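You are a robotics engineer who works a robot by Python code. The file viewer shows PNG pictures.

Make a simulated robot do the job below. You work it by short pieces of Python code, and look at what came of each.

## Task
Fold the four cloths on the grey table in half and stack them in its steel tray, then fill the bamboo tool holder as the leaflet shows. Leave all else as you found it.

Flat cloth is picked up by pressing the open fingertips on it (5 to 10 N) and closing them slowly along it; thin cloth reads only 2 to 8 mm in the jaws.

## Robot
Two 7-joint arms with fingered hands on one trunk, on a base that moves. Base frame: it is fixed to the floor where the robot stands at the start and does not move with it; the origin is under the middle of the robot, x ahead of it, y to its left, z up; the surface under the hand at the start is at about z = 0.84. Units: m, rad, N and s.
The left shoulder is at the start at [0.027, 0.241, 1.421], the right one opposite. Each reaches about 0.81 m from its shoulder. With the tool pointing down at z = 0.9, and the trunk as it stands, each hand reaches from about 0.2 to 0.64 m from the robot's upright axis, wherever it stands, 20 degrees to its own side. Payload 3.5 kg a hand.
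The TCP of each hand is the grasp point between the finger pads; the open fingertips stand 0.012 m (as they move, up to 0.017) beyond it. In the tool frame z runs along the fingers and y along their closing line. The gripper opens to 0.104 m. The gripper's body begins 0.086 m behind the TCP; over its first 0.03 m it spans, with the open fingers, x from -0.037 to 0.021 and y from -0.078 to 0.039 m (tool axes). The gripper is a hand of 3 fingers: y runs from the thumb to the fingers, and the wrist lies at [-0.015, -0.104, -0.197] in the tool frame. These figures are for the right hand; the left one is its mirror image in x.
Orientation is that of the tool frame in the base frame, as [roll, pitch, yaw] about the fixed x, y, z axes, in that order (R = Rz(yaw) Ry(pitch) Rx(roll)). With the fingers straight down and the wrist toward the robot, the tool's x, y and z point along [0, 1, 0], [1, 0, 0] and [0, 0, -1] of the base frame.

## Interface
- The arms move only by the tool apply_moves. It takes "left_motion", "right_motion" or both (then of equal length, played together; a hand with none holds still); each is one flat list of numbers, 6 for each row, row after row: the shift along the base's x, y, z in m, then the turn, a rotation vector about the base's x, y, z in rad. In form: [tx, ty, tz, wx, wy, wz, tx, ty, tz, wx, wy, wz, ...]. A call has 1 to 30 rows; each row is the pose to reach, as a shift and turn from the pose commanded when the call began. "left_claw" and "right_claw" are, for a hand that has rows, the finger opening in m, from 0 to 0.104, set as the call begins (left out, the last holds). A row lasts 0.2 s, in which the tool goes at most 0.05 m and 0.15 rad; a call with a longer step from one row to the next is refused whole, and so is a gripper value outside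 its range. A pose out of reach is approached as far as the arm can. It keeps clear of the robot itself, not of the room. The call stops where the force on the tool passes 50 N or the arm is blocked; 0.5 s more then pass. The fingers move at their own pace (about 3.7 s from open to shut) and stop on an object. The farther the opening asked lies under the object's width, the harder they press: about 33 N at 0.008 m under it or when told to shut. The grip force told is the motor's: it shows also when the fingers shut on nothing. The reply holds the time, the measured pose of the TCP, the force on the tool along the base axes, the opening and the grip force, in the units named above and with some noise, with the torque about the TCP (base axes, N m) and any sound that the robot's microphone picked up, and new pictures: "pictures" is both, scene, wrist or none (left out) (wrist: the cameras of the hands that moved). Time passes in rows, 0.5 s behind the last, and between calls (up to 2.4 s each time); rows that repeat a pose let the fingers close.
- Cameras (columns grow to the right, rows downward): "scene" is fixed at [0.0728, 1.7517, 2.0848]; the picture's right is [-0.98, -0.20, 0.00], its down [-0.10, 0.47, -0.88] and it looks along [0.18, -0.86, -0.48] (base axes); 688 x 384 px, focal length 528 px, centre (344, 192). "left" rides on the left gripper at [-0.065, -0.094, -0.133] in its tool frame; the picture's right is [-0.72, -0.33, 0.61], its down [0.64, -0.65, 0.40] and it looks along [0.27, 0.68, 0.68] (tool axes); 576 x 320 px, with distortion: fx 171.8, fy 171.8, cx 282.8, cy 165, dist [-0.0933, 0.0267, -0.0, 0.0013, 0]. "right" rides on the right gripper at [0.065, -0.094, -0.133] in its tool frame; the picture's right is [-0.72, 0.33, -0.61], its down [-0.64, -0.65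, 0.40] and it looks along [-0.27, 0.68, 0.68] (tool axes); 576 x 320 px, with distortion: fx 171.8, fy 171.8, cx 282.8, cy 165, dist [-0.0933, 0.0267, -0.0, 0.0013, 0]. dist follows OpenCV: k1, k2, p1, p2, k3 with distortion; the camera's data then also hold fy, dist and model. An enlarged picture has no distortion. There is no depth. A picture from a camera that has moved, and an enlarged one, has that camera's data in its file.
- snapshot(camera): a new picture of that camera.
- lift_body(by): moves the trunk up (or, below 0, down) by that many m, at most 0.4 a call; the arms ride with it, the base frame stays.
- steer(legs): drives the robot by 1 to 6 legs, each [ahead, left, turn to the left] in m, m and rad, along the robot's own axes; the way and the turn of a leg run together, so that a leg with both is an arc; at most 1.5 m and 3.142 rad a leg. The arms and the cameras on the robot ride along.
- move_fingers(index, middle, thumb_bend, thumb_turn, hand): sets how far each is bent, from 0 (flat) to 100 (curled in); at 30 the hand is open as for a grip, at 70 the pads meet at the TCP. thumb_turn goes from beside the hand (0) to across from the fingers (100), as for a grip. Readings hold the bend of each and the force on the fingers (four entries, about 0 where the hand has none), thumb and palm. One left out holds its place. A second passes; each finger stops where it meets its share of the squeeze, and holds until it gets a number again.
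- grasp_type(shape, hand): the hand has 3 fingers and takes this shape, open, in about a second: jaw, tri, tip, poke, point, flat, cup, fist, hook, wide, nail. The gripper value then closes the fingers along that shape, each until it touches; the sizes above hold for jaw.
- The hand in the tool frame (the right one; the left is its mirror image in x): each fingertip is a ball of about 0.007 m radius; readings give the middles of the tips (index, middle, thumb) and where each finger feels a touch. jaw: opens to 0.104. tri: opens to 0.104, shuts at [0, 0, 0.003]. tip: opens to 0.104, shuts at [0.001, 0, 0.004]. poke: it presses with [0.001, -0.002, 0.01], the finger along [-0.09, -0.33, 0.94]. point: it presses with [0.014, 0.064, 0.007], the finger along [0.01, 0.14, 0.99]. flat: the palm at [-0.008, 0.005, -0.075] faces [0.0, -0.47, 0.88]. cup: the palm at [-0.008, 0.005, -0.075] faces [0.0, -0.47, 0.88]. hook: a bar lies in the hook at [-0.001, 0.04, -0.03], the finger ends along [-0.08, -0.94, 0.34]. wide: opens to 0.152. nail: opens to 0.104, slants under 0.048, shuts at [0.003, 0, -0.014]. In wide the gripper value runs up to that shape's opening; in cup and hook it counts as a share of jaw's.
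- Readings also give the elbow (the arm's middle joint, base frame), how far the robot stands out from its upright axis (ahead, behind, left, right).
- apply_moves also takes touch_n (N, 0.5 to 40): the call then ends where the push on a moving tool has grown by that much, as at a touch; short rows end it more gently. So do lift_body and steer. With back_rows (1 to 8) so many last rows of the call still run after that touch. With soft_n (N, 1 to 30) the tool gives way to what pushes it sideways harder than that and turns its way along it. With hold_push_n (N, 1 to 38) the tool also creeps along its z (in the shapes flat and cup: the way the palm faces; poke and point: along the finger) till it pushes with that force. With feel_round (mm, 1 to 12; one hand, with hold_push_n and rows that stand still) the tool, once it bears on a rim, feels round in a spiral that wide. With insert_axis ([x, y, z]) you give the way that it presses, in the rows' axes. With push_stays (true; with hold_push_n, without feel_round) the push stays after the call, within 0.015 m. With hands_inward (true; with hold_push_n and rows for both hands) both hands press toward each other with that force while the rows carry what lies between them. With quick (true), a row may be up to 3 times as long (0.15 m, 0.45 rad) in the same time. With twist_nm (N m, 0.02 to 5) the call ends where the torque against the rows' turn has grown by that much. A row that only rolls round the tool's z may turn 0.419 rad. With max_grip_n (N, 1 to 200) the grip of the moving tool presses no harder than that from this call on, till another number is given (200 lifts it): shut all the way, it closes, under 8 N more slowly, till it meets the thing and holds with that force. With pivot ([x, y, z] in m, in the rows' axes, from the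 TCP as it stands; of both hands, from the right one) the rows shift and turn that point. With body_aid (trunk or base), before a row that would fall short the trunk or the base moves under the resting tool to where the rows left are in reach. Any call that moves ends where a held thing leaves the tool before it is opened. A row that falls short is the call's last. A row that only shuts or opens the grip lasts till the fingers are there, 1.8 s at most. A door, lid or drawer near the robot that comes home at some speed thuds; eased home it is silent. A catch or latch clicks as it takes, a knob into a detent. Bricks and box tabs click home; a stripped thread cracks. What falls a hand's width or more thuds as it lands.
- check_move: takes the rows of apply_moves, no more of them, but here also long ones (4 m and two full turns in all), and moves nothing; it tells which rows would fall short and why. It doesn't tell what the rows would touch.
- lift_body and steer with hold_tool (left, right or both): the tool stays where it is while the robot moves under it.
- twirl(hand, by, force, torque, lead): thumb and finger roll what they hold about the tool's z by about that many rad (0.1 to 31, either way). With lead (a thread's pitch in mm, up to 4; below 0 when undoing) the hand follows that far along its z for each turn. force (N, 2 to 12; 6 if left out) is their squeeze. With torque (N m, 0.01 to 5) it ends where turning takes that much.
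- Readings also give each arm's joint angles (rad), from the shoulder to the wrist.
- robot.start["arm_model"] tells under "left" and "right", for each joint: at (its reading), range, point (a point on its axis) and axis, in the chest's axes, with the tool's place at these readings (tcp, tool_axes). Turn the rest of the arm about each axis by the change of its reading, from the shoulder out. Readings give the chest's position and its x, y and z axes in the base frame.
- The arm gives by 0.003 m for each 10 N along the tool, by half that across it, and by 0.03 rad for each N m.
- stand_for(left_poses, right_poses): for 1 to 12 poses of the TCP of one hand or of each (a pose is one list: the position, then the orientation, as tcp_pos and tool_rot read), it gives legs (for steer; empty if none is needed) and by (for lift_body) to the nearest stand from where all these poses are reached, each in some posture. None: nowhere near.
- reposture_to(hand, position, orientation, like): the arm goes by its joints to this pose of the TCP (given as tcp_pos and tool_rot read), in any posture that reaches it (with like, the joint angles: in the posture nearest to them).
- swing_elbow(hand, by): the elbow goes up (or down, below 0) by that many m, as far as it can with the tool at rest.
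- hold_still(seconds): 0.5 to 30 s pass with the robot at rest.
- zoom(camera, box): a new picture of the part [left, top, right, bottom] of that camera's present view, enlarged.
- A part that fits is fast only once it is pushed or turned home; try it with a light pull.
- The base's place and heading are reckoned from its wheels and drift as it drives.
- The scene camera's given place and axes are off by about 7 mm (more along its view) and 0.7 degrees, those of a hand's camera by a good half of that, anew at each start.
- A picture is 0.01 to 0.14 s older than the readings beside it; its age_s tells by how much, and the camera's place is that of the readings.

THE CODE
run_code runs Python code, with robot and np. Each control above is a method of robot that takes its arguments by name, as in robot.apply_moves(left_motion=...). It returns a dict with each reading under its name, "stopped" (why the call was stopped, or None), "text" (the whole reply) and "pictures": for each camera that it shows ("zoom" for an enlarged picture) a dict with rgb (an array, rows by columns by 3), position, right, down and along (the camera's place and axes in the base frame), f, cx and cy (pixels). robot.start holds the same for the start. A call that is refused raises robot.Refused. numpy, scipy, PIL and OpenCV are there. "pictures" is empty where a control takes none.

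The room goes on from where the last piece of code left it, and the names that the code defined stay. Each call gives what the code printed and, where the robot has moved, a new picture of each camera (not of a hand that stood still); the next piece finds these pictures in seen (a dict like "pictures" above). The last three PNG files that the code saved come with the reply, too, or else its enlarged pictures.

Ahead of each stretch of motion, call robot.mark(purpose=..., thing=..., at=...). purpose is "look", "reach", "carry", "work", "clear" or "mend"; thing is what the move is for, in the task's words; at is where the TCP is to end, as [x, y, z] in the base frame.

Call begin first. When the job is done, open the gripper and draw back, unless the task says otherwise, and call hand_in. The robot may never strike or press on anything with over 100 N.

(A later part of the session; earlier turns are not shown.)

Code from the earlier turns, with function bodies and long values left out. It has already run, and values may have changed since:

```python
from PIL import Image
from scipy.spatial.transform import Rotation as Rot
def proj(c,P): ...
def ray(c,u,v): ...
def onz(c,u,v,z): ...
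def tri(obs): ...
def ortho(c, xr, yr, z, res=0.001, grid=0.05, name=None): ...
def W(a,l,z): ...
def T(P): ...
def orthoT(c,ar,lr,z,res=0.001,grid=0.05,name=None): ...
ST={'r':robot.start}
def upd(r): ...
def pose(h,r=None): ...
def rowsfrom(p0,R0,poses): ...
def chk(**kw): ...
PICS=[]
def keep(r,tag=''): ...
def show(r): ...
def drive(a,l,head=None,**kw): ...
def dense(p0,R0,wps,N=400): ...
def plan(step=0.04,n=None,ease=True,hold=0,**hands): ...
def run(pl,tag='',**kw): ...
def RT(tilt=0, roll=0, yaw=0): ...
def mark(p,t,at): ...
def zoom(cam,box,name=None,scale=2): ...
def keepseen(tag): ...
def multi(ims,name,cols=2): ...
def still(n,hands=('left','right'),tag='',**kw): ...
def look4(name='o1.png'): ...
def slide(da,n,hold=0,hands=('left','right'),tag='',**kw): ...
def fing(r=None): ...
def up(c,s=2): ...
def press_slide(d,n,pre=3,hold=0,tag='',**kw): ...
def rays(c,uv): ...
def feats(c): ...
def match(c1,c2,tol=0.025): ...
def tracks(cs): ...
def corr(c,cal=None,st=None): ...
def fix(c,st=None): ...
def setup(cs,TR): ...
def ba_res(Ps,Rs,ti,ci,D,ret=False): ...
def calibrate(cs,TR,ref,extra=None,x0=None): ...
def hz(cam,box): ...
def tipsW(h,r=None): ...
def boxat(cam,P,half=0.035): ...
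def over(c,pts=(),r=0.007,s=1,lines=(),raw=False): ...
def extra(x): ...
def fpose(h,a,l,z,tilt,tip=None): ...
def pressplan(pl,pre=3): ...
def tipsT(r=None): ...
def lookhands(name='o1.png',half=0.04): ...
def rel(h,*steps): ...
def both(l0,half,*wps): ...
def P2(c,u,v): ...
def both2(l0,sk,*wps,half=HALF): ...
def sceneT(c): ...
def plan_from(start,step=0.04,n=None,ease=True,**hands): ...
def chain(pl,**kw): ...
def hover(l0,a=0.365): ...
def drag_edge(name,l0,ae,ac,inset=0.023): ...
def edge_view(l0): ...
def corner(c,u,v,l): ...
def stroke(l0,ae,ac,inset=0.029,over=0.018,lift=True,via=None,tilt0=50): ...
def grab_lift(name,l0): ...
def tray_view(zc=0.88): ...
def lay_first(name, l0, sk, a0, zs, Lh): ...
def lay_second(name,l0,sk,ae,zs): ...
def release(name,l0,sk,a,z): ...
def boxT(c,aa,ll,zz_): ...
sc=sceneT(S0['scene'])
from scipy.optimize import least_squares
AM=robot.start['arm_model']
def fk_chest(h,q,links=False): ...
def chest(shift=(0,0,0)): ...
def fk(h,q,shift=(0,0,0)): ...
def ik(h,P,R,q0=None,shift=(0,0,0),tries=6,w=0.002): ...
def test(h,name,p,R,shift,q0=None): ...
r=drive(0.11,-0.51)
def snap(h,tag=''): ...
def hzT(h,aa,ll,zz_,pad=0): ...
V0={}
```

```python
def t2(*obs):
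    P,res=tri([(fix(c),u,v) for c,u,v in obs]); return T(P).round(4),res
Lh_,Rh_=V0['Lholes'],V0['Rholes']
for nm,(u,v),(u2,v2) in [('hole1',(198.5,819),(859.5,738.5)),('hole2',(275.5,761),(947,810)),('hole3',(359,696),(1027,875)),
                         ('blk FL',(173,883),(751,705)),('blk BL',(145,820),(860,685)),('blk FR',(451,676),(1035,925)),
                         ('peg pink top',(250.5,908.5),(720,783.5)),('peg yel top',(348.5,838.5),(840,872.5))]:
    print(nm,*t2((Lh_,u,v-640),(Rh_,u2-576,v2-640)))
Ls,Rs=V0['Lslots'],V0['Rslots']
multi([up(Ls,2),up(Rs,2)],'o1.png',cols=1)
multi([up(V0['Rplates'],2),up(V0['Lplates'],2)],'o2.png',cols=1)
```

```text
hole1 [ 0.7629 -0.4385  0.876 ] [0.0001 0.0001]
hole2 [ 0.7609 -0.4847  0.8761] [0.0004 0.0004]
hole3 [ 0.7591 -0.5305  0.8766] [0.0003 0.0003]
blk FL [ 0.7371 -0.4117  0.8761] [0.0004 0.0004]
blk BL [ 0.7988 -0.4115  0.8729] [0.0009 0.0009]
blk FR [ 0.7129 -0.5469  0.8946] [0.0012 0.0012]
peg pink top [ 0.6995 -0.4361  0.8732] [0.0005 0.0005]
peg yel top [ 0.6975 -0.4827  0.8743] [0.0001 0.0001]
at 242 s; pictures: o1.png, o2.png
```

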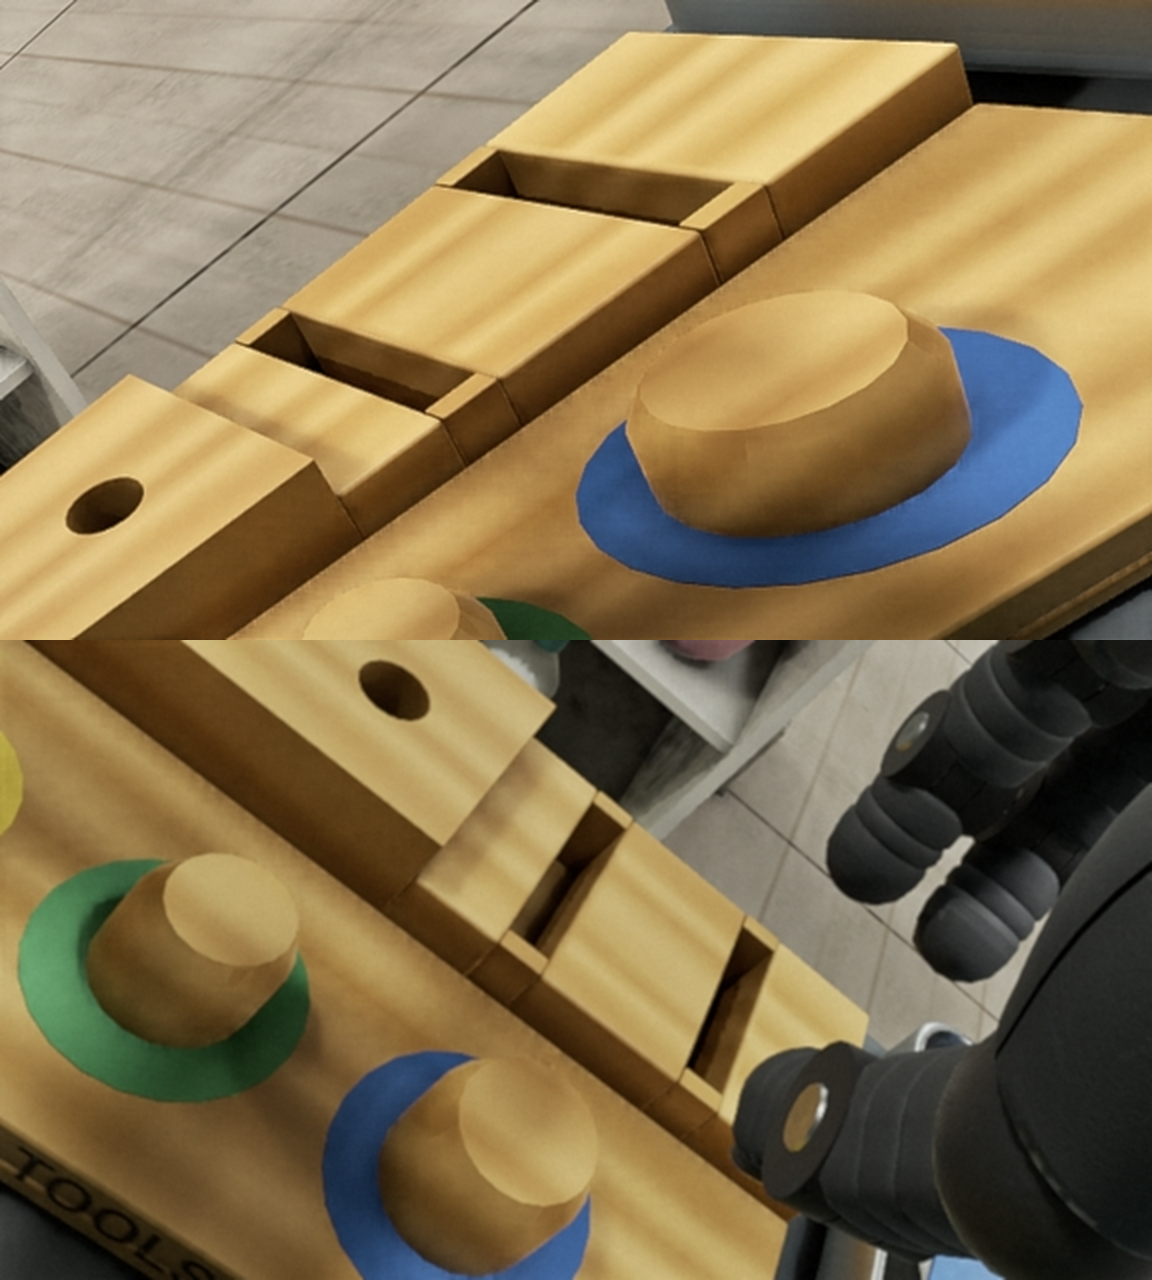

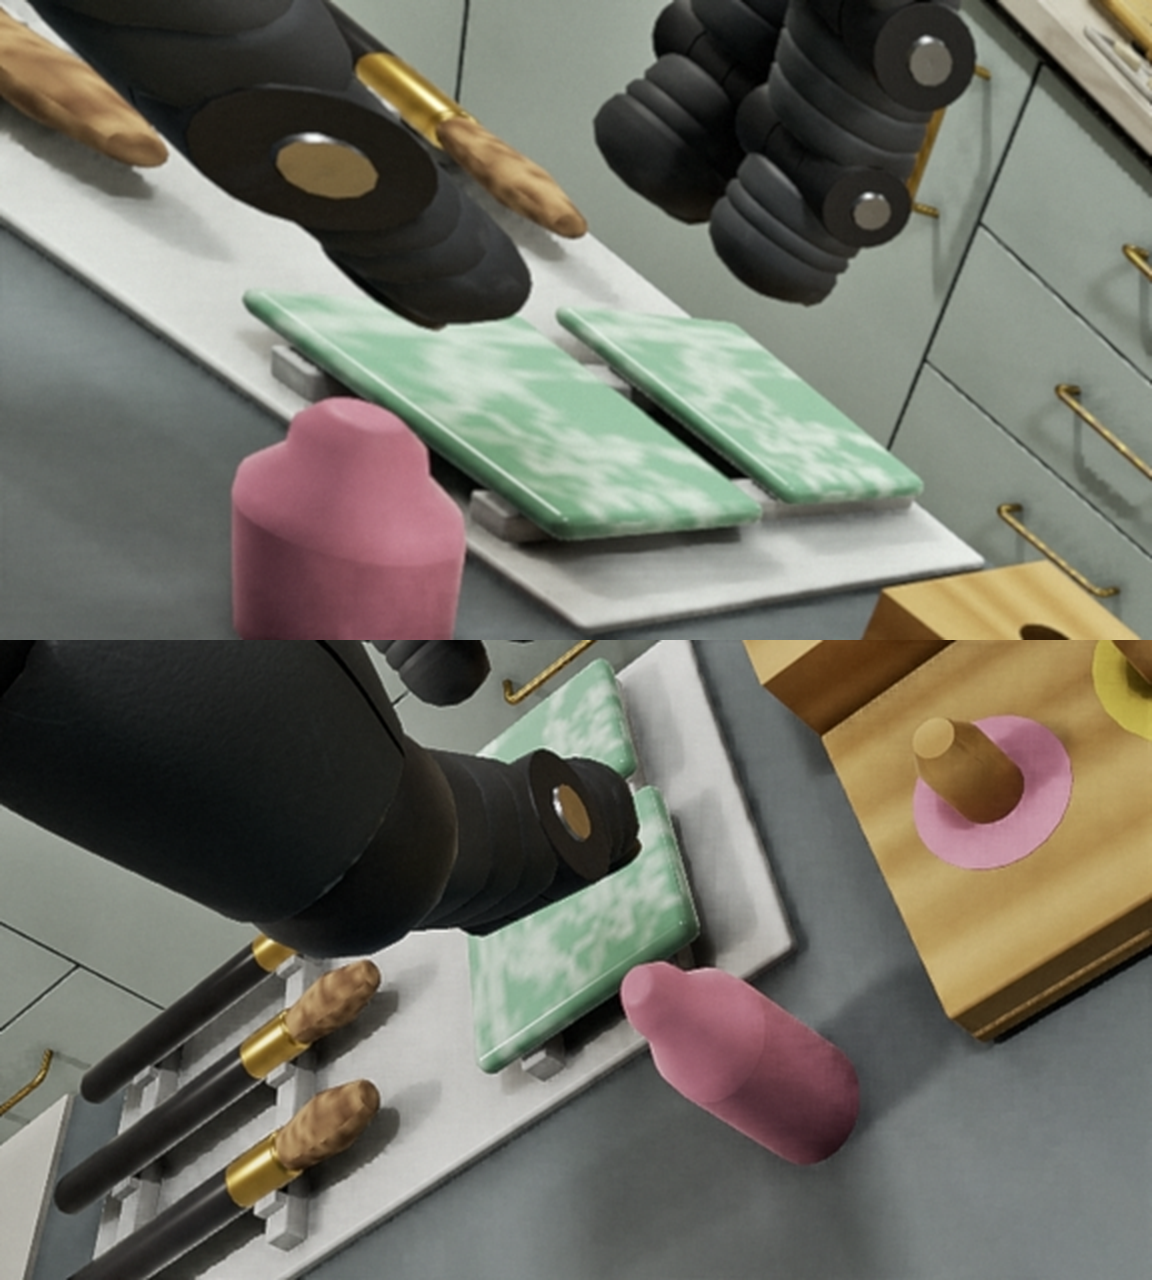

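```python
for nm,(u,v),(u2,v2) in [('s1 BL out',(237,343),(598,791)),('s1 BR out',(281,308),(633,822)),('s1 FL out',(442,420),(501,944)),('s1 FR out',(499,379),(542,976)),
                         ('s1 BL',(249,347),(592,803)),('s1 BR',(292,313),(626,830)),('s1 FL',(427,412),(509,931)),('s1 FR',(477,372),(549,962)),
                         ('s2 BL',(450,187),(742,927)),('s2 BR',(499,151),(775,952)),('s2 FL',(680,225),(687,1068)),('s2 FR',(738,183),(724,1098)),
                         ('blk FR',(313,458),(443,845)),('blk BR',(131,375),(556,706)),('low BR',(629,33),(868,1018)),('hole3',(105,505),(394,691))]:
    print(nm,*t2((Ls,u/2,v/2),(Rs,u2/2,(v2-640)/2)))
Rp,Lp=V0['Rplates'],V0['Lplates']
for nm,(u,v),(u2,v2) in [('p1 FL',(255,297),(487,1060)),('p1 FR',(562,524),(686,925)),('p1 BR',(750,508),(648,793)),('p2 BR',(913,481),(600,667)),('board FR',(583,625),(792,945)),('pink top',(357,416),(637,996)),('stop L',(285,355),(545,1060))]:
    print(nm,*t2((Rp,u/2,v/2),(Lp,u2/2,(v2-640)/2)))
multi([orthoT(fix(Rp),(0.68,0.83),(-0.40,-0.26),0.856,0.0002,0.01),orthoT(fix(Lp),(0.68,0.83),(-0.40,-0.26),0.856,0.0002,0.01)],'o1.png')
```

```text
s1 BL out [ 0.7876 -0.5771  0.8667] [0.0006 0.0006]
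s1 BR out [ 0.7883 -0.5879  0.8658] [0.0004 0.0004]
s1 FL out [ 0.7343 -0.5765  0.8643] [0.0003 0.0003]
s1 FR out [ 0.7328 -0.5863  0.8652] [0.0003 0.0003]
s1 BL [ 0.7849 -0.5776  0.8655] [0.0003 0.0003]
s1 BR [ 0.784  -0.5873  0.8661] [0.0004 0.0004]
s1 FL [ 0.7366 -0.5762  0.8658] [0.0004 0.0004]
s1 FR [ 0.7369 -0.5862  0.8656] [0.0002 0.0002]
s2 BL [ 0.7841 -0.6228  0.8653] [0.0001 0.0001]
s2 BR [ 0.7843 -0.633   0.865 ] [0.0004 0.0004]
s2 FL [ 0.7355 -0.6214  0.8658] [0.0004 0.0004]
s2 FR [ 0.7368 -0.6322  0.8642] [0.0004 0.0004]
blk FR [ 0.7326 -0.5554  0.8767] [0.0003 0.0003]
blk BR [ 0.7896 -0.5575  0.8762] [0.0006 0.0006]
low BR [ 0.7861 -0.6622  0.8657] [0.0002 0.0002]
hole3 [ 0.7587 -0.5306  0.8769] [0.0002 0.0002]
p1 FL [ 0.7115 -0.3078  0.861 ] [0.0002 0.0002]
p1 FR [ 0.7124 -0.3658  0.8577] [0.0002 0.0002]
p1 BR [ 0.7536 -0.3659  0.8571] [0.0001 0.0001]
p2 BR [ 0.8072 -0.363   0.8582] [0.0005 0.0005]
board FR [ 0.7036 -0.3819  0.8448] [0.0005 0.0005]
pink top [ 0.676  -0.3693  0.8903] [0.0007 0.0007]
stop L [ 0.7021 -0.3247  0.862 ] [0.001 0.001]
at 242 s; pictures: o1.png
```

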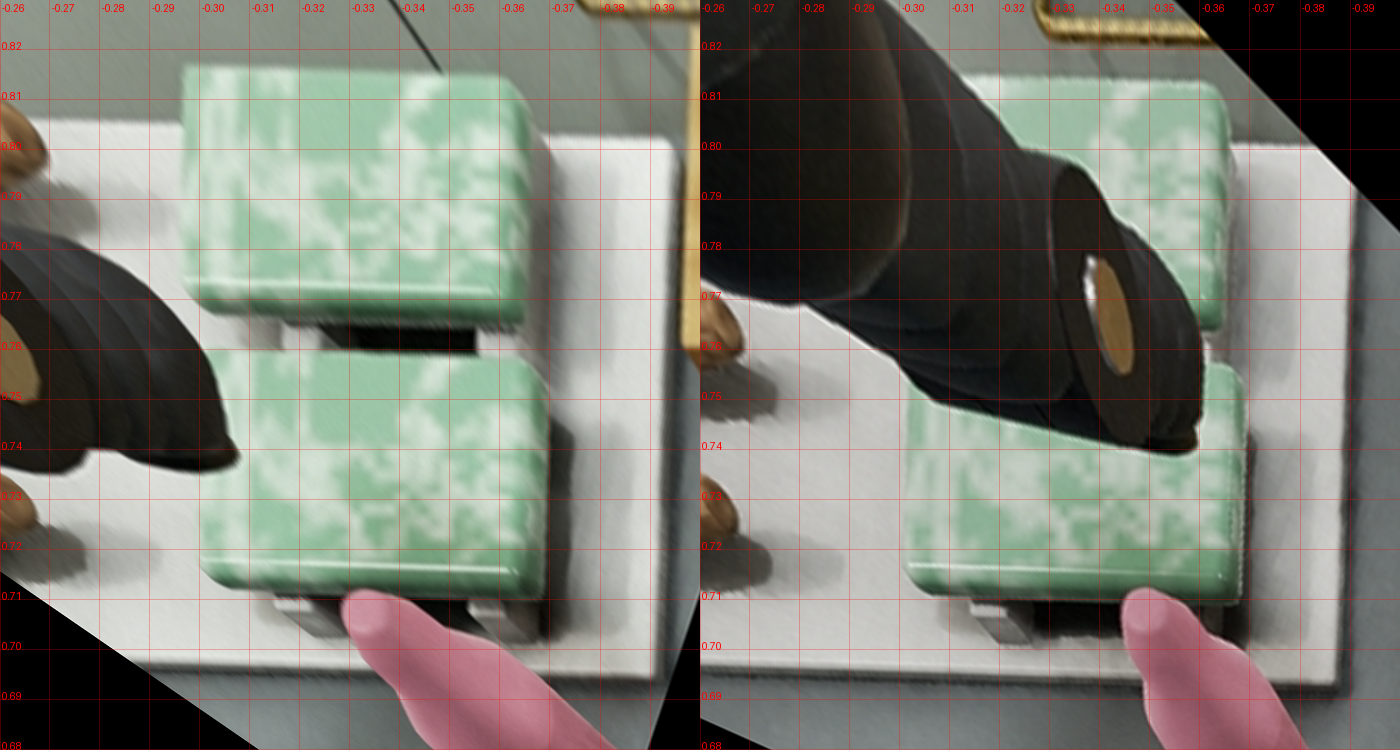

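```python
sh=(0,0,0)
for yaw,roll,tilt in[(60,-15,0),(45,-15,0),(45,-10,10),(30,-10,10),(60,0,0),(75,-20,0),(45,0,10),(60,-10,10)]:
    test('right','pick %d %d %d'%(yaw,roll,tilt),(0.676,-0.369,0.863),RT(tilt,roll,yaw),sh)
for yaw,roll,tilt in[(60,-15,0),(45,-10,10),(60,0,0),(75,-15,0)]:
    test('right','put %d %d %d'%(yaw,roll,tilt),(0.6995,-0.436,0.88),RT(tilt,roll,yaw),sh)
for nm,p,R in [('p1 pick',(0.73,-0.35,0.856),RT(roll=22)),('p2 pick',(0.79,-0.347,0.856),RT(roll=22)),('put2',(0.76,-0.627,0.90),RT(roll=-68)),('put2 hi',(0.76,-0.627,0.93),RT(roll=-68)),('put1',(0.76,-0.582,0.90),RT(roll=-68)),
   ('brush far',(0.80,-0.19,0.858),RT()),('brush far t10',(0.80,-0.19,0.858),RT(tilt=10)),('b put3',(0.759,-0.53,0.94),RT(roll=-90,yaw=15)),('b put3',(0.759,-0.53,0.94),RT(roll=-70,yaw=15)),
   ('blue put',(0.695,-0.60,0.88),RT(roll=10,yaw=-45)),('blue put',(0.695,-0.60,0.88),RT(roll=10,yaw=-60)),('blue put',(0.695,-0.60,0.88),RT(tilt=10,roll=10,yaw=-45)),('green put',(0.696,-0.535,0.88),RT(roll=10,yaw=-45)),
   ('blue pick',(0.42,0.235,0.862),RT(roll=10,yaw=45)),('yellow pick',(0.555,0.165,0.862),RT(roll=10,yaw=45))]:
    test('left',nm,p,R,sh)
```

```text
pick 60 -15 0          err 0.0001 [ 1.01 -0.25 -0.92  1.03  0.41 -1.09 -0.18] elbow [ 0.41 -0.65  1.03] wrist [ 0.59 -0.44  1.06]
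pick 45 -15 0          err 0.0001 [ 1.   -0.3  -0.95  1.01  0.19 -1.16  0.14] elbow [ 0.41 -0.64  1.03] wrist [ 0.58 -0.42  1.06]
pick 45 -10 10         err 0.0001 [ 0.93 -0.16 -0.98  1.19  0.26 -1.    0.19] elbow [ 0.4  -0.68  1.01] wrist [ 0.57 -0.45  1.04]
pick 30 -10 10         err 0.0000 [ 0.91 -0.25 -0.99  1.16 -0.   -1.13  0.5 ] elbow [ 0.39 -0.65  1.01] wrist [ 0.55 -0.42  1.04]
pick 60 0 0            err 0.0001 [ 1.05 -0.32 -0.67  0.83  0.58 -1.12 -0.38] elbow [ 0.42 -0.64  1.04] wrist [ 0.64 -0.47  1.06]
pick 75 -20 0          err 0.0001 [ 1.01 -0.2  -0.94  1.06  0.56 -1.03 -0.5 ] elbow [ 0.42 -0.67  1.03] wrist [ 0.6  -0.46  1.05]
pick 45 0 10           err 0.0001 [ 0.92 -0.16 -0.87  1.16  0.42 -0.97  0.11] elbow [ 0.4  -0.68  1.  ] wrist [ 0.59 -0.48  1.04]
pick 60 -10 10         err 0.0001 [ 0.95 -0.14 -0.92  1.15  0.55 -0.93 -0.22] elbow [ 0.41 -0.69  1.01] wrist [ 0.59 -0.48  1.04]
put 60 -15 0           err 0.0001 [ 1.02 -0.08 -0.87  1.19  0.52 -1.16 -0.27] elbow [ 0.42 -0.71  1.02] wrist [ 0.62 -0.51  1.07]
put 45 -10 10          err 0.0001 [ 0.94  0.   -0.91  1.34  0.39 -1.05  0.09] elbow [ 0.41 -0.73  1.  ] wrist [ 0.59 -0.52  1.06]
put 60 0 0             err 0.0001 [ 1.04 -0.16 -0.62  0.97  0.67 -1.22 -0.44] elbow [ 0.43 -0.69  1.04] wrist [ 0.66 -0.53  1.08]
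put 75 -15 0           err 0.0001 [ 1.02 -0.09 -0.77  1.11  0.7  -1.16 -0.66] elbow [ 0.43 -0.7   1.03] wrist [ 0.64 -0.53  1.07]
p1 pick                err 0.0000 [ 0.89  0.16 -0.76  1.35 -0.06 -1.51  0.51] elbow [ 0.41 -0.24  0.99] wrist [ 0.63 -0.41  1.04]
p2 pick                err 0.0001 [ 1.06  0.05 -0.73  0.95 -0.04 -1.3   0.47] elbow [ 0.44 -0.27  1.03] wrist [ 0.69 -0.41  1.04]
put2                   err 0.0002 [ 0.83 -0.28 -0.13  0.82  0.96 -0.65  0.14] elbow [ 0.39 -0.36  0.99] wrist [ 0.66 -0.44  0.96]
put2 hi                err 0.0001 [ 0.82 -0.25 -0.2   0.94  0.88 -0.69  0.33] elbow [ 0.39 -0.35  0.99] wrist [ 0.66 -0.44  0.99]
put1                   err 0.0001 [ 0.77 -0.21 -0.1   0.94  0.97 -0.75  0.16] elbow [ 0.38 -0.33  0.98] wrist [ 0.66 -0.39  0.96]
brush far              err 0.0001 [ 0.99  0.39 -0.38  0.98  0.49 -1.09  0.09] elbow [ 0.42 -0.17  1.03] wrist [ 0.7  -0.17  1.06]
brush far t10          err 0.0001 [ 0.86  0.47 -0.43  1.17  0.48 -0.93  0.22] elbow [ 0.39 -0.14  1.01] wrist [ 0.66 -0.17  1.03]
b put3                 err 0.0001 [ 0.56 -0.3   0.12  1.19  1.22 -0.65  0.04] elbow [ 0.33 -0.35  0.95] wrist [ 0.61 -0.37  0.93]
b put3                 err 0.0001 [ 0.61 -0.03 -0.3   1.39  0.63 -0.63  0.84] elbow [ 0.35 -0.29  0.94] wrist [ 0.61 -0.37  0.99]
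blue put               err 0.0001 [ 0.99 -0.17 -0.82  1.15  0.32 -1.22  0.03] elbow [ 0.42 -0.34  1.02] wrist [ 0.61 -0.54  1.08]
blue put               err 0.0001 [ 1.01 -0.14 -0.77  1.12  0.52 -1.18 -0.31] elbow [ 0.42 -0.33  1.02] wrist [ 0.63 -0.52  1.08]
blue put               err 0.0000 [ 0.92 -0.04 -0.88  1.32  0.33 -1.06  0.09] elbow [ 0.41 -0.31  1.  ] wrist [ 0.59 -0.51  1.06]
green put              err 0.0000 [ 0.94  0.02 -0.79  1.36  0.41 -1.28 -0.01] elbow [ 0.42 -0.29  1.  ] wrist [ 0.61 -0.47  1.08]
blue pick              err 0.0001 [-0.01  0.73  0.89  1.45  0.43 -1.26 -0.03] elbow [ 0.17 -0.05  0.99] wrist [0.36 0.15 1.06]
yellow pick            err 0.0000 [ 0.28  0.87  0.29  1.37  0.36 -1.27  0.4 ] elbow [ 0.24 -0.03  1.02] wrist [0.49 0.08 1.06]
at 242 s; pictures: none, as the robot has not moved
```

```python
def circ(a,l,z,r,n=48):
    t=np.linspace(0,2*np.pi,n); return [W(a+r*np.cos(x),l+r*np.sin(x),z) for x in t]
cupL=hzT('left',(0.655,0.695),(-0.39,-0.35),(0.835,0.895)); cupR=hzT('right',(0.655,0.695),(-0.39,-0.35),(0.835,0.895))
pegL=hzT('left',(0.67,0.72),(-0.63,-0.41),(0.85,0.88)); pegR=hzT('right',(0.67,0.72),(-0.63,-0.41),(0.85,0.88))
V0.update(cupL=cupL,cupR=cupR,pegL=pegL,pegR=pegR)
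for nm,(u,v),(u2,v2) in [('green top',(380,610),(231,909)),('blue top',(772,361),(528,1131))]:
    print(nm,*t2((Ls,u/2,v/2),(Rs,u2/2,(v2-640)/2)))
pk=(0.676,-0.3693)
ln=[circ(*pk,0.839,0.011),circ(*pk,0.872,0.011),circ(*pk,0.8903,0.003)]
multi([over(cupL,lines=ln,s=2),over(cupR,lines=ln,s=2)],'o1.png',cols=1)
multi([orthoT(fix(c),(0.66,0.73),(-0.64,-0.40),z,0.0002,0.01) for z in (0.852,0.874) for c in (pegL,pegR)],'o2.png',cols=1)
```

```text
green top [ 0.6901 -0.5353  0.8815] [0.0007 0.0007]
blue top [ 0.6919 -0.5938  0.8755] [0.0003 0.0003]
at 242 s; pictures: o1.png, o2.png
```

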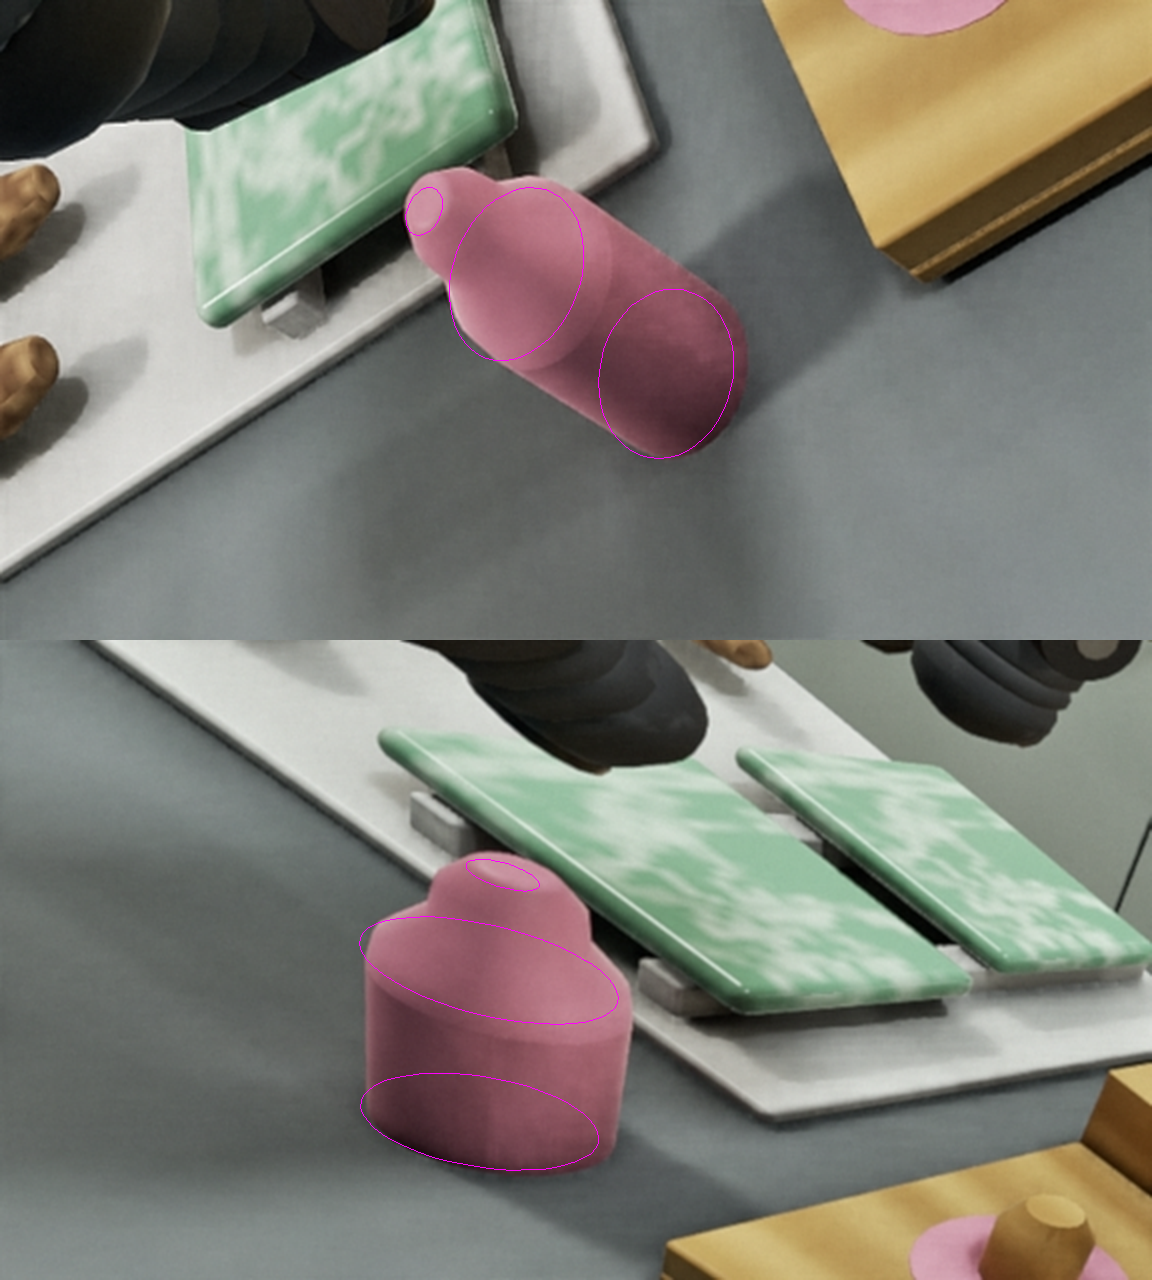

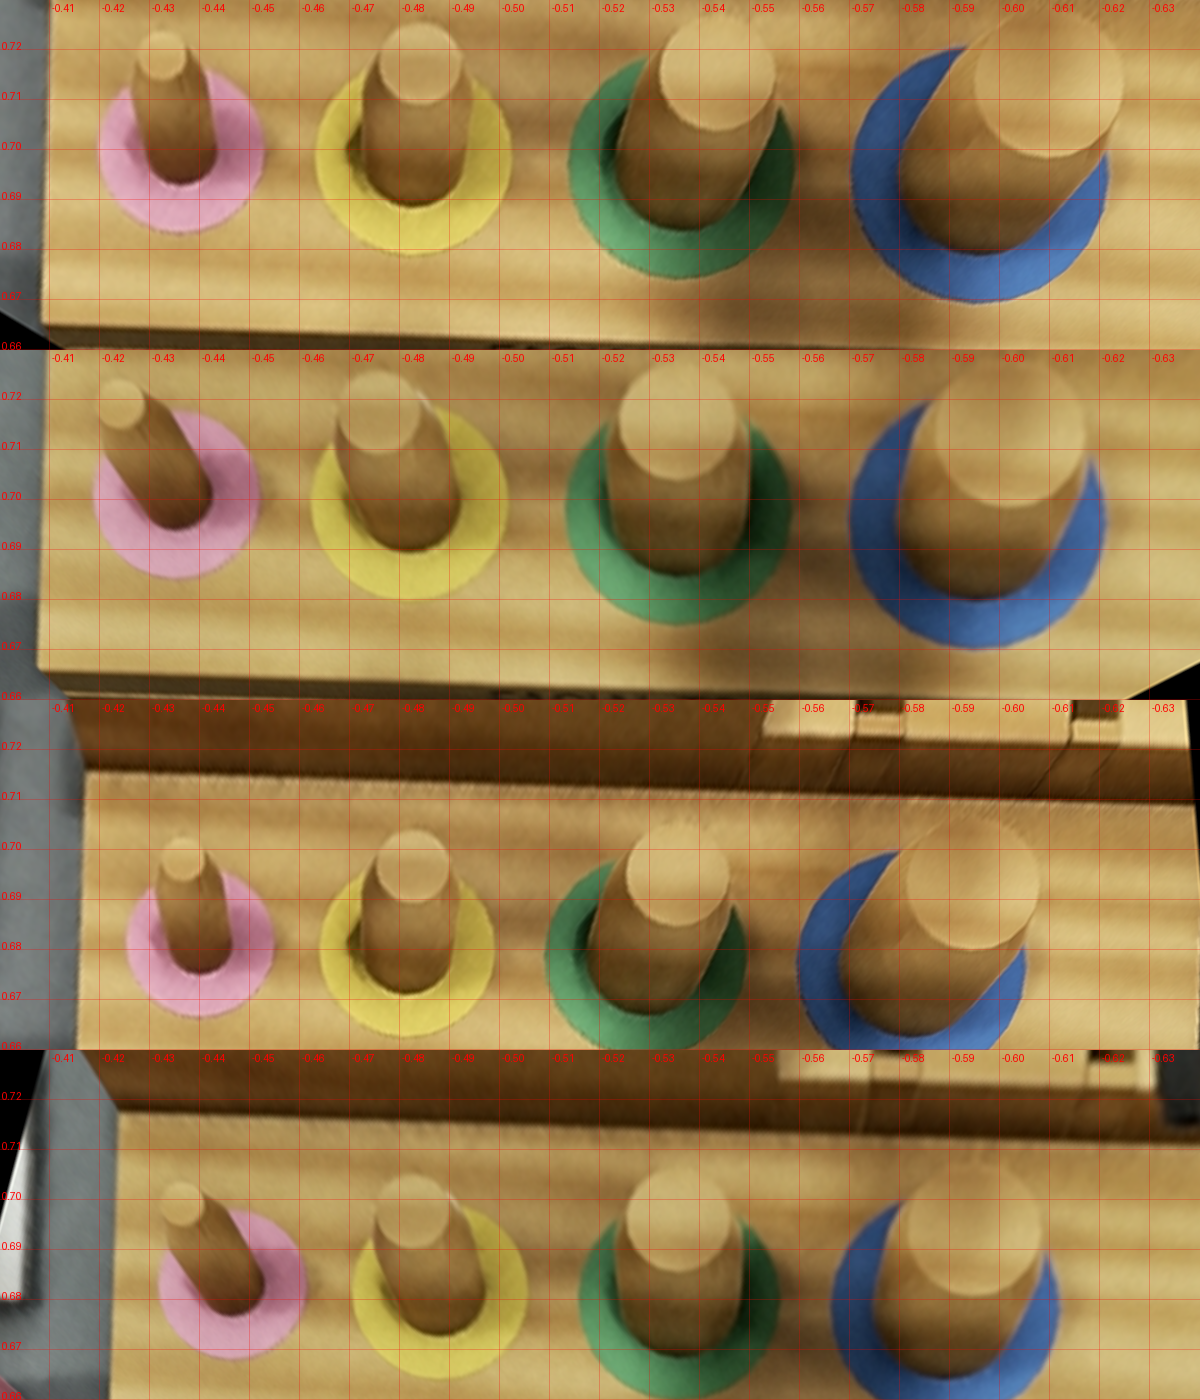

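```python
PEG={'pink':(0.6995,-0.4363),'yellow':(0.698,-0.4826),'green':(0.696,-0.5357),'blue':(0.694,-0.595)}
HOLE=[(0.7629,-0.4385),(0.7609,-0.4847),(0.759,-0.5306)]
def at(p,R,off=(0,0,0)):
    # TCP pose that puts the tool-frame point off at the table-frame point p
    return (W(*p)-R.apply(off),R)
Rp_=RT(roll=-10,yaw=55); offR=(-0.0025,0.001,0.004)
g=at((0.6762,-0.370,0.860),Rp_,offR)
mark('reach','pink cup',g[0])
pl=plan(step=0.035,right=[at((0.668,-0.47,0.955),RT(tilt=8,roll=-6,yaw=33),offR),at((0.675,-0.378,0.925),Rp_,offR)],left=[(W(0.71,-0.215,0.965),RT(tilt=8))])
p2=plan_from({h:ps[-1] for h,ps in pl.items()},n=5,ease=False,right=[at((0.6762,-0.3705,0.90),Rp_,offR),g],left=[(W(0.715,-0.212,0.96),RT(tilt=6))])
pl={h:pl[h]+p2[h] for h in pl}
chk(**pl)
```

```text
every row is in reach
left fingertips at the last pose, as now bent (base frame): [[0.593, -0.483, 0.958], [0.599, -0.467, 0.958], [0.561, -0.463, 0.955]]
right fingertips at the last pose, as now bent (base frame): [[0.491, -0.586, 0.858], [0.5, -0.6, 0.861], [0.463, -0.61, 0.86]]
at 242 s; pictures: scene
```

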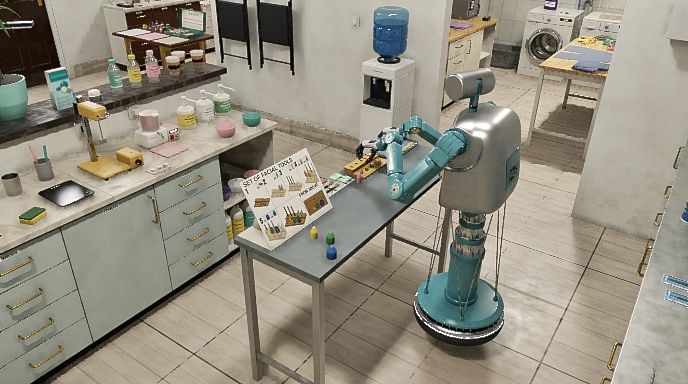

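```python
r=run(pl,right_claw=0.040,left_claw=0.064,pictures='wrist',tag='pink'); tipsT()
Pc=W(0.6762,-0.370,0.865)
Z={h:hz(h,boxat(h,Pc,0.04)) for h in('left','right')}
V1={'plates':hzT('left',(0.70,0.82),(-0.375,-0.29),(0.85,0.86))}
multi([over(Z['left'],tipsW('right')),over(Z['right'],tipsW('right')),Image.fromarray(V1['plates']['rgb'])],'o1.png')
```

```text
t=246.3 stopped=None base=[-0.0943, -0.5109, -0.402]
 left T=[ 0.7147 -0.2121  0.9599] rot=[-0. -6. -0.] F=[ 0.7 -0.2  0. ] w=0.0651 g=0.1
 right T=[ 0.6727 -0.3703  0.8634] rot=[-9.2 -4.6 55. ] F=[0.4 0.6 0.3] w=0.0392 g=0.1
left [[0.7541, -0.2187, 0.9606], [0.7539, -0.2005, 0.9605], [0.6748, -0.2123, 0.9524]]
right [[0.6832, -0.3453, 0.8581], [0.6974, -0.3541, 0.8618], [0.657, -0.3939, 0.8603]]
at 246 s; pictures: scene, right, left, o1.png
```

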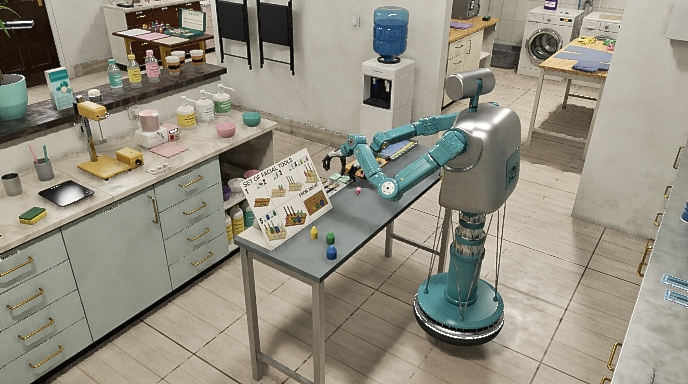

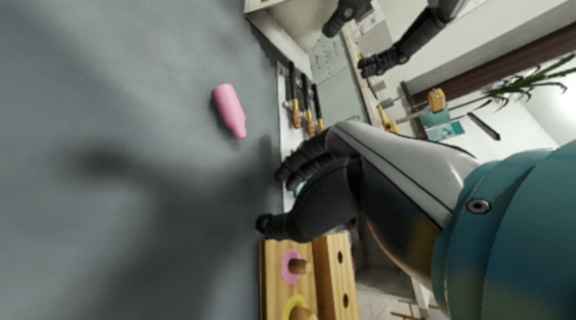

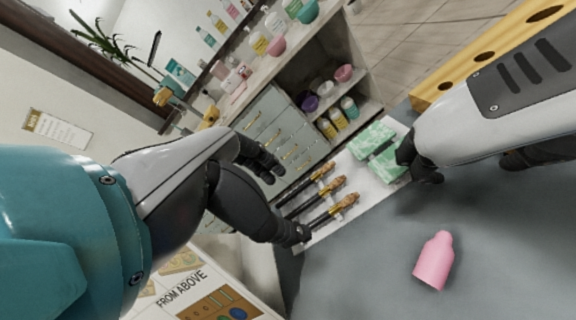

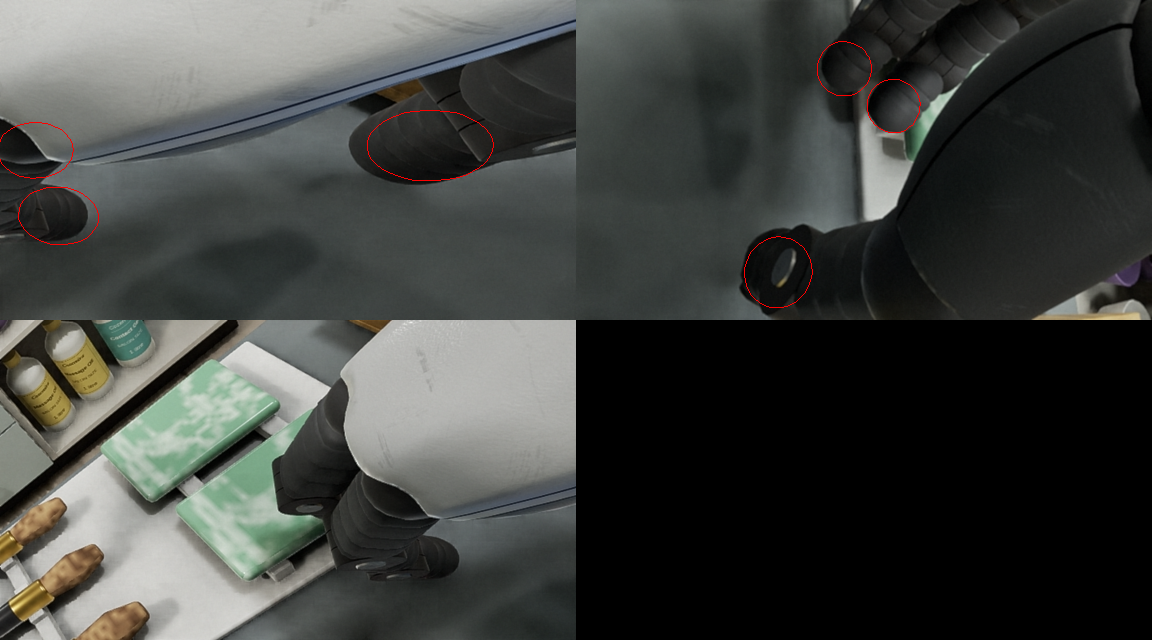

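```python
print(r['text'][:1500])
for (p,R),(p2,R2) in zip(pl['right'],pl['left']):
    tips=np.array(ST['r']['right_fingertips'])
    print(T(p).round(4),[T(p+R.apply(t)).round(3).tolist() for t in tips],T(p2).round(3))
c1=snap('left'); c2=snap('right')
multi([Image.fromarray(c['rgb']) for c in (c1,c2)],'o1.png')
zoom('scene',boxT(sc,(0.5,0.75),(-0.45,-0.15),(0.84,0.9)),'o2.png');
```

```text
time: 246.3
left_tcp_pos: [0.5783, -0.4705, 0.9599]
left_tool_rot: [3.037, 0.0, 1.176]
left_ft_force: [0.6, -0.5, 0.0]
left_moment: [0.04, 0.08, 0.01]
left_width: 0.0651
left_grip_force: 0.1
left_shape: jaw
left_bend: [45.0, 45.0, 45.0, 100.0]
left_finger forces: [0.0, 0.0, 0.0, 0.0, 0.0, 0.0]
left_fingertips: [[-0.0066, 0.0393, 0.0034], [0.0116, 0.039, 0.0035], [-0.0002, -0.0405, 0.0033]]
left_joint angles: [0.777, 0.583, -0.316, 1.752, 0.51, -1.456, 0.372]
left_elbow: [0.291, -0.241, 1.009]
right_tcp_pos: [0.4787, -0.6004, 0.8634]
right_tool_rot: [-3.138, 0.173, 2.139]
right_ft_force: [0.6, 0.4, 0.3]
right_moment: [-0.06, 0.11, -0.03]
right_width: 0.0392
right_grip_force: 0.1
right_shape: jaw
right_bend: [55.0, 54.0, 55.0, 100.0]
right_finger forces: [0.0, 0.1, 0.0, 0.1, 0.1, 0.0]
right_fingertips: [[0.0065, 0.0266, 0.0041], [-0.0106, 0.0275, 0.0034], [-0.0001, -0.0283, 0.0033]]
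right_joint angles: [1.332, -0.129, -1.48, 1.018, 0.873, -0.895, 0.237]
right_elbow: [0.159, -0.807, 1.093]
left joints allow a turn about the tool's z of: [1.92, -2.443]
right joints allow a turn about the tool's z of: [1.047, -0.524]
trunk travel left (down, up): [-0.295, 0.459]
robot x, y, heading: [-0.0943, -0.5109, -0.402]
stands out: [0.66, 0.24, 0.47, 0.3]
chest position: [-0.0457, -0.5319, 1.2006]
chest axes: [[0.9123, -0.3878, -0.1317], [0.3913, 0.9203, 0.0001], [0.1212, -0.0516, 0.9913]]
[ 0.6672 -0.5929  0.9591] [[0.693, -0.586, 0.964], [0.695, -0.603, 0.965], [0.642, -0.594, 0.947]] [ 0.671 -0.398  0.96 ]
[ 0.6662 -0.5775  0.9591] [[0.692, -0.568, 0.963], [0.694, -0.585, 0.965], [0.64, -0.58, 0.947]] [ 0.674 -0.384  0.96 ]
[ 0.6652 -0.5567  0.959 ] [[0.69, -0.545, 0.962], [0.694, -0.562, 0.964], [0.64, -0.562, 0.948]] [ 0.678 -0.366  0.961]
[ 0.6647 -0.5356  0.959 ] [[0.689, -0.522, 0.961], [0.694, -0.538, 0.963], [0.639, -0.544, 0.949]] [ 0.682 -0.347  0.961]
[ 0.6645 -0.5142  0.9589] [[0.687, -0.498, 0.96], [0.694, -0.514, 0.962], [0.64, -0.525, 0.95]] [ 0.686 -0.329  0.962]
[ 0.6647 -0.4925  0.9587] [[0.686, -0.474, 0.959], [0.694, -0.489, 0.961], [0.641, -0.506, 0.95]] [ 0.69  -0.31   0.962]
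[ 0.6651 -0.4706  0.9586] [[0.684, -0.451, 0.958], [0.694, -0.465, 0.96], [0.642, -0.486, 0.951]] [ 0.694 -0.291  0.963]
[ 0.6659 -0.4484  0.9562] [[0.683, -0.427, 0.954], [0.694, -0.44, 0.957], [0.645, -0.466, 0.95]] [ 0.698 -0.273  0.963]
[ 0.6673 -0.4257  0.9495] [[0.683, -0.403, 0.947], [0.695, -0.415, 0.95], [0.648, -0.446, 0.944]] [ 0.702 -0.254  0.964]
[ 0.6693 -0.4027  0.9401] [[0.682, -0.379, 0.936], [0.696, -0.389, 0.94], [0.651, -0.424, 0.936]] [ 0.706 -0.235  0.964]
[ 0.671  -0.3852  0.9322] [[0.682, -0.36, 0.927], [0.696, -0.37, 0.931], [0.655, -0.408, 0.929]] [ 0.709 -0.222  0.965]
[ 0.6718 -0.377   0.9285] [[0.682, -0.352, 0.923], [0.697, -0.361, 0.927], [0.656, -0.401, 0.925]] [ 0.71  -0.215  0.965]
[ 0.6726 -0.3721  0.9162] [[0.683, -0.347, 0.911], [0.697, -0.356, 0.915], [0.657, -0.396, 0.913]] [ 0.711 -0.214  0.964]
[ 0.673  -0.3695  0.9033] [[0.684, -0.344, 0.898], [0.698, -0.353, 0.902], [0.657, -0.393, 0.9]] [ 0.712 -0.214  0.963]
[ 0.673  -0.3692  0.89  ] [[0.684, -0.344, 0.885], [0.698, -0.353, 0.889], [0.657, -0.393, 0.887]] [ 0.713 -0.213  0.962]
[ 0.673  -0.3691  0.8768] [[0.684, -0.344, 0.872], [0.698, -0.353, 0.875], [0.657, -0.393, 0.874]] [ 0.714 -0.213  0.961]
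[ 0.673  -0.369   0.8635] [[0.684, -0.344, 0.858], [0.698, -0.353, 0.862], [0.657, -0.393, 0.86]] [ 0.715 -0.212  0.96 ]
at 246 s; pictures: o1.png, o2.png
```

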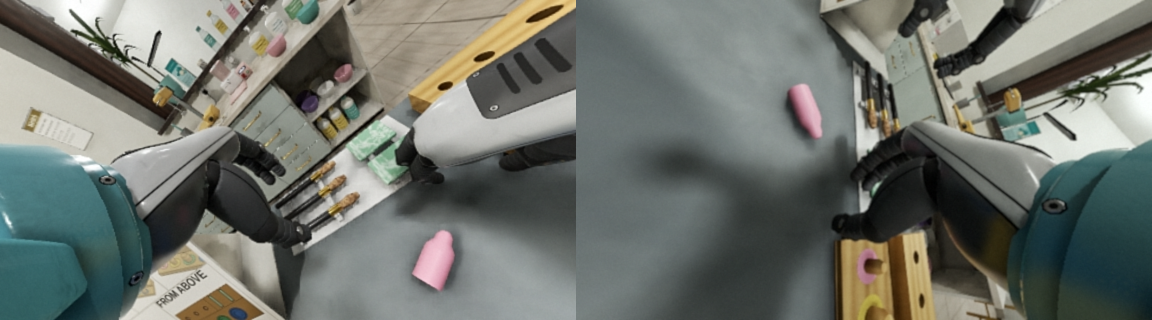

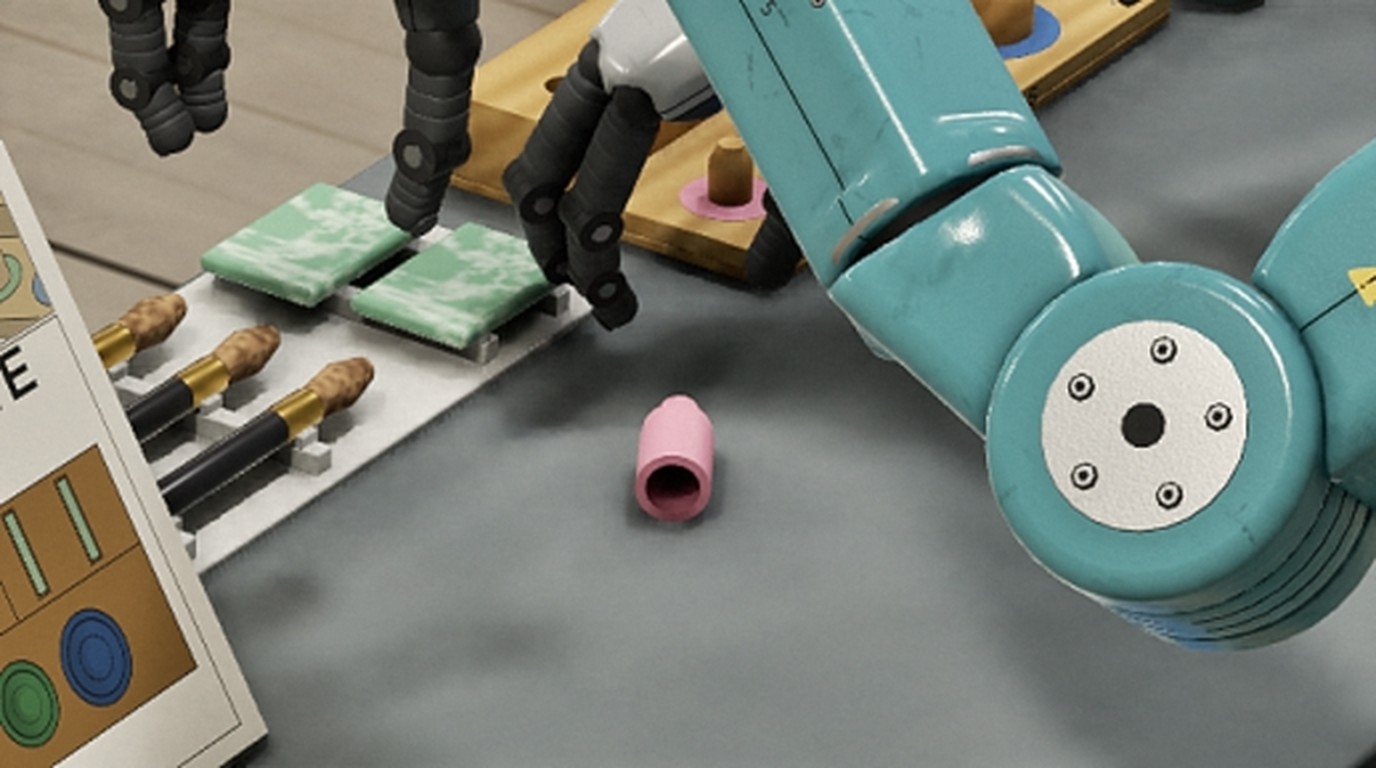

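```python
def rect(a,l,z,wa,wl,yaw):
    R=Rot.from_euler('z',yaw,degrees=True); return [W(*(np.array([a,l,z])+R.apply([x*wa/2,y*wl/2,0]))) for x,y in((-1,-1),(-1,1),(1,1),(1,-1),(-1,-1))]
cP=V1['plates']
multi([orthoT(fix(c),(0.695,0.825),(-0.385,-0.28),0.8565,0.00017,0.01) for c in (cP,Rp)],'o1.png')
V1['br']=hzT('left',(0.705,0.82),(-0.29,-0.11),(0.85,0.86))
V1['brR']=hzT('right',(0.705,0.82),(-0.29,-0.11),(0.85,0.86))
V1['cupL']=hzT('left',(0.58,0.66),(-0.33,-0.24),(0.84,0.86)); V1['cupR']=hzT('right',(0.58,0.66),(-0.33,-0.24),(0.84,0.86))
multi([Image.fromarray(V1[k]['rgb']) for k in('br','brR','cupL','cupR')],'o2.png')
up(cP,2).save('o3.png')
```

```text
at 246 s; pictures: o1.png, o2.png, o3.png
```

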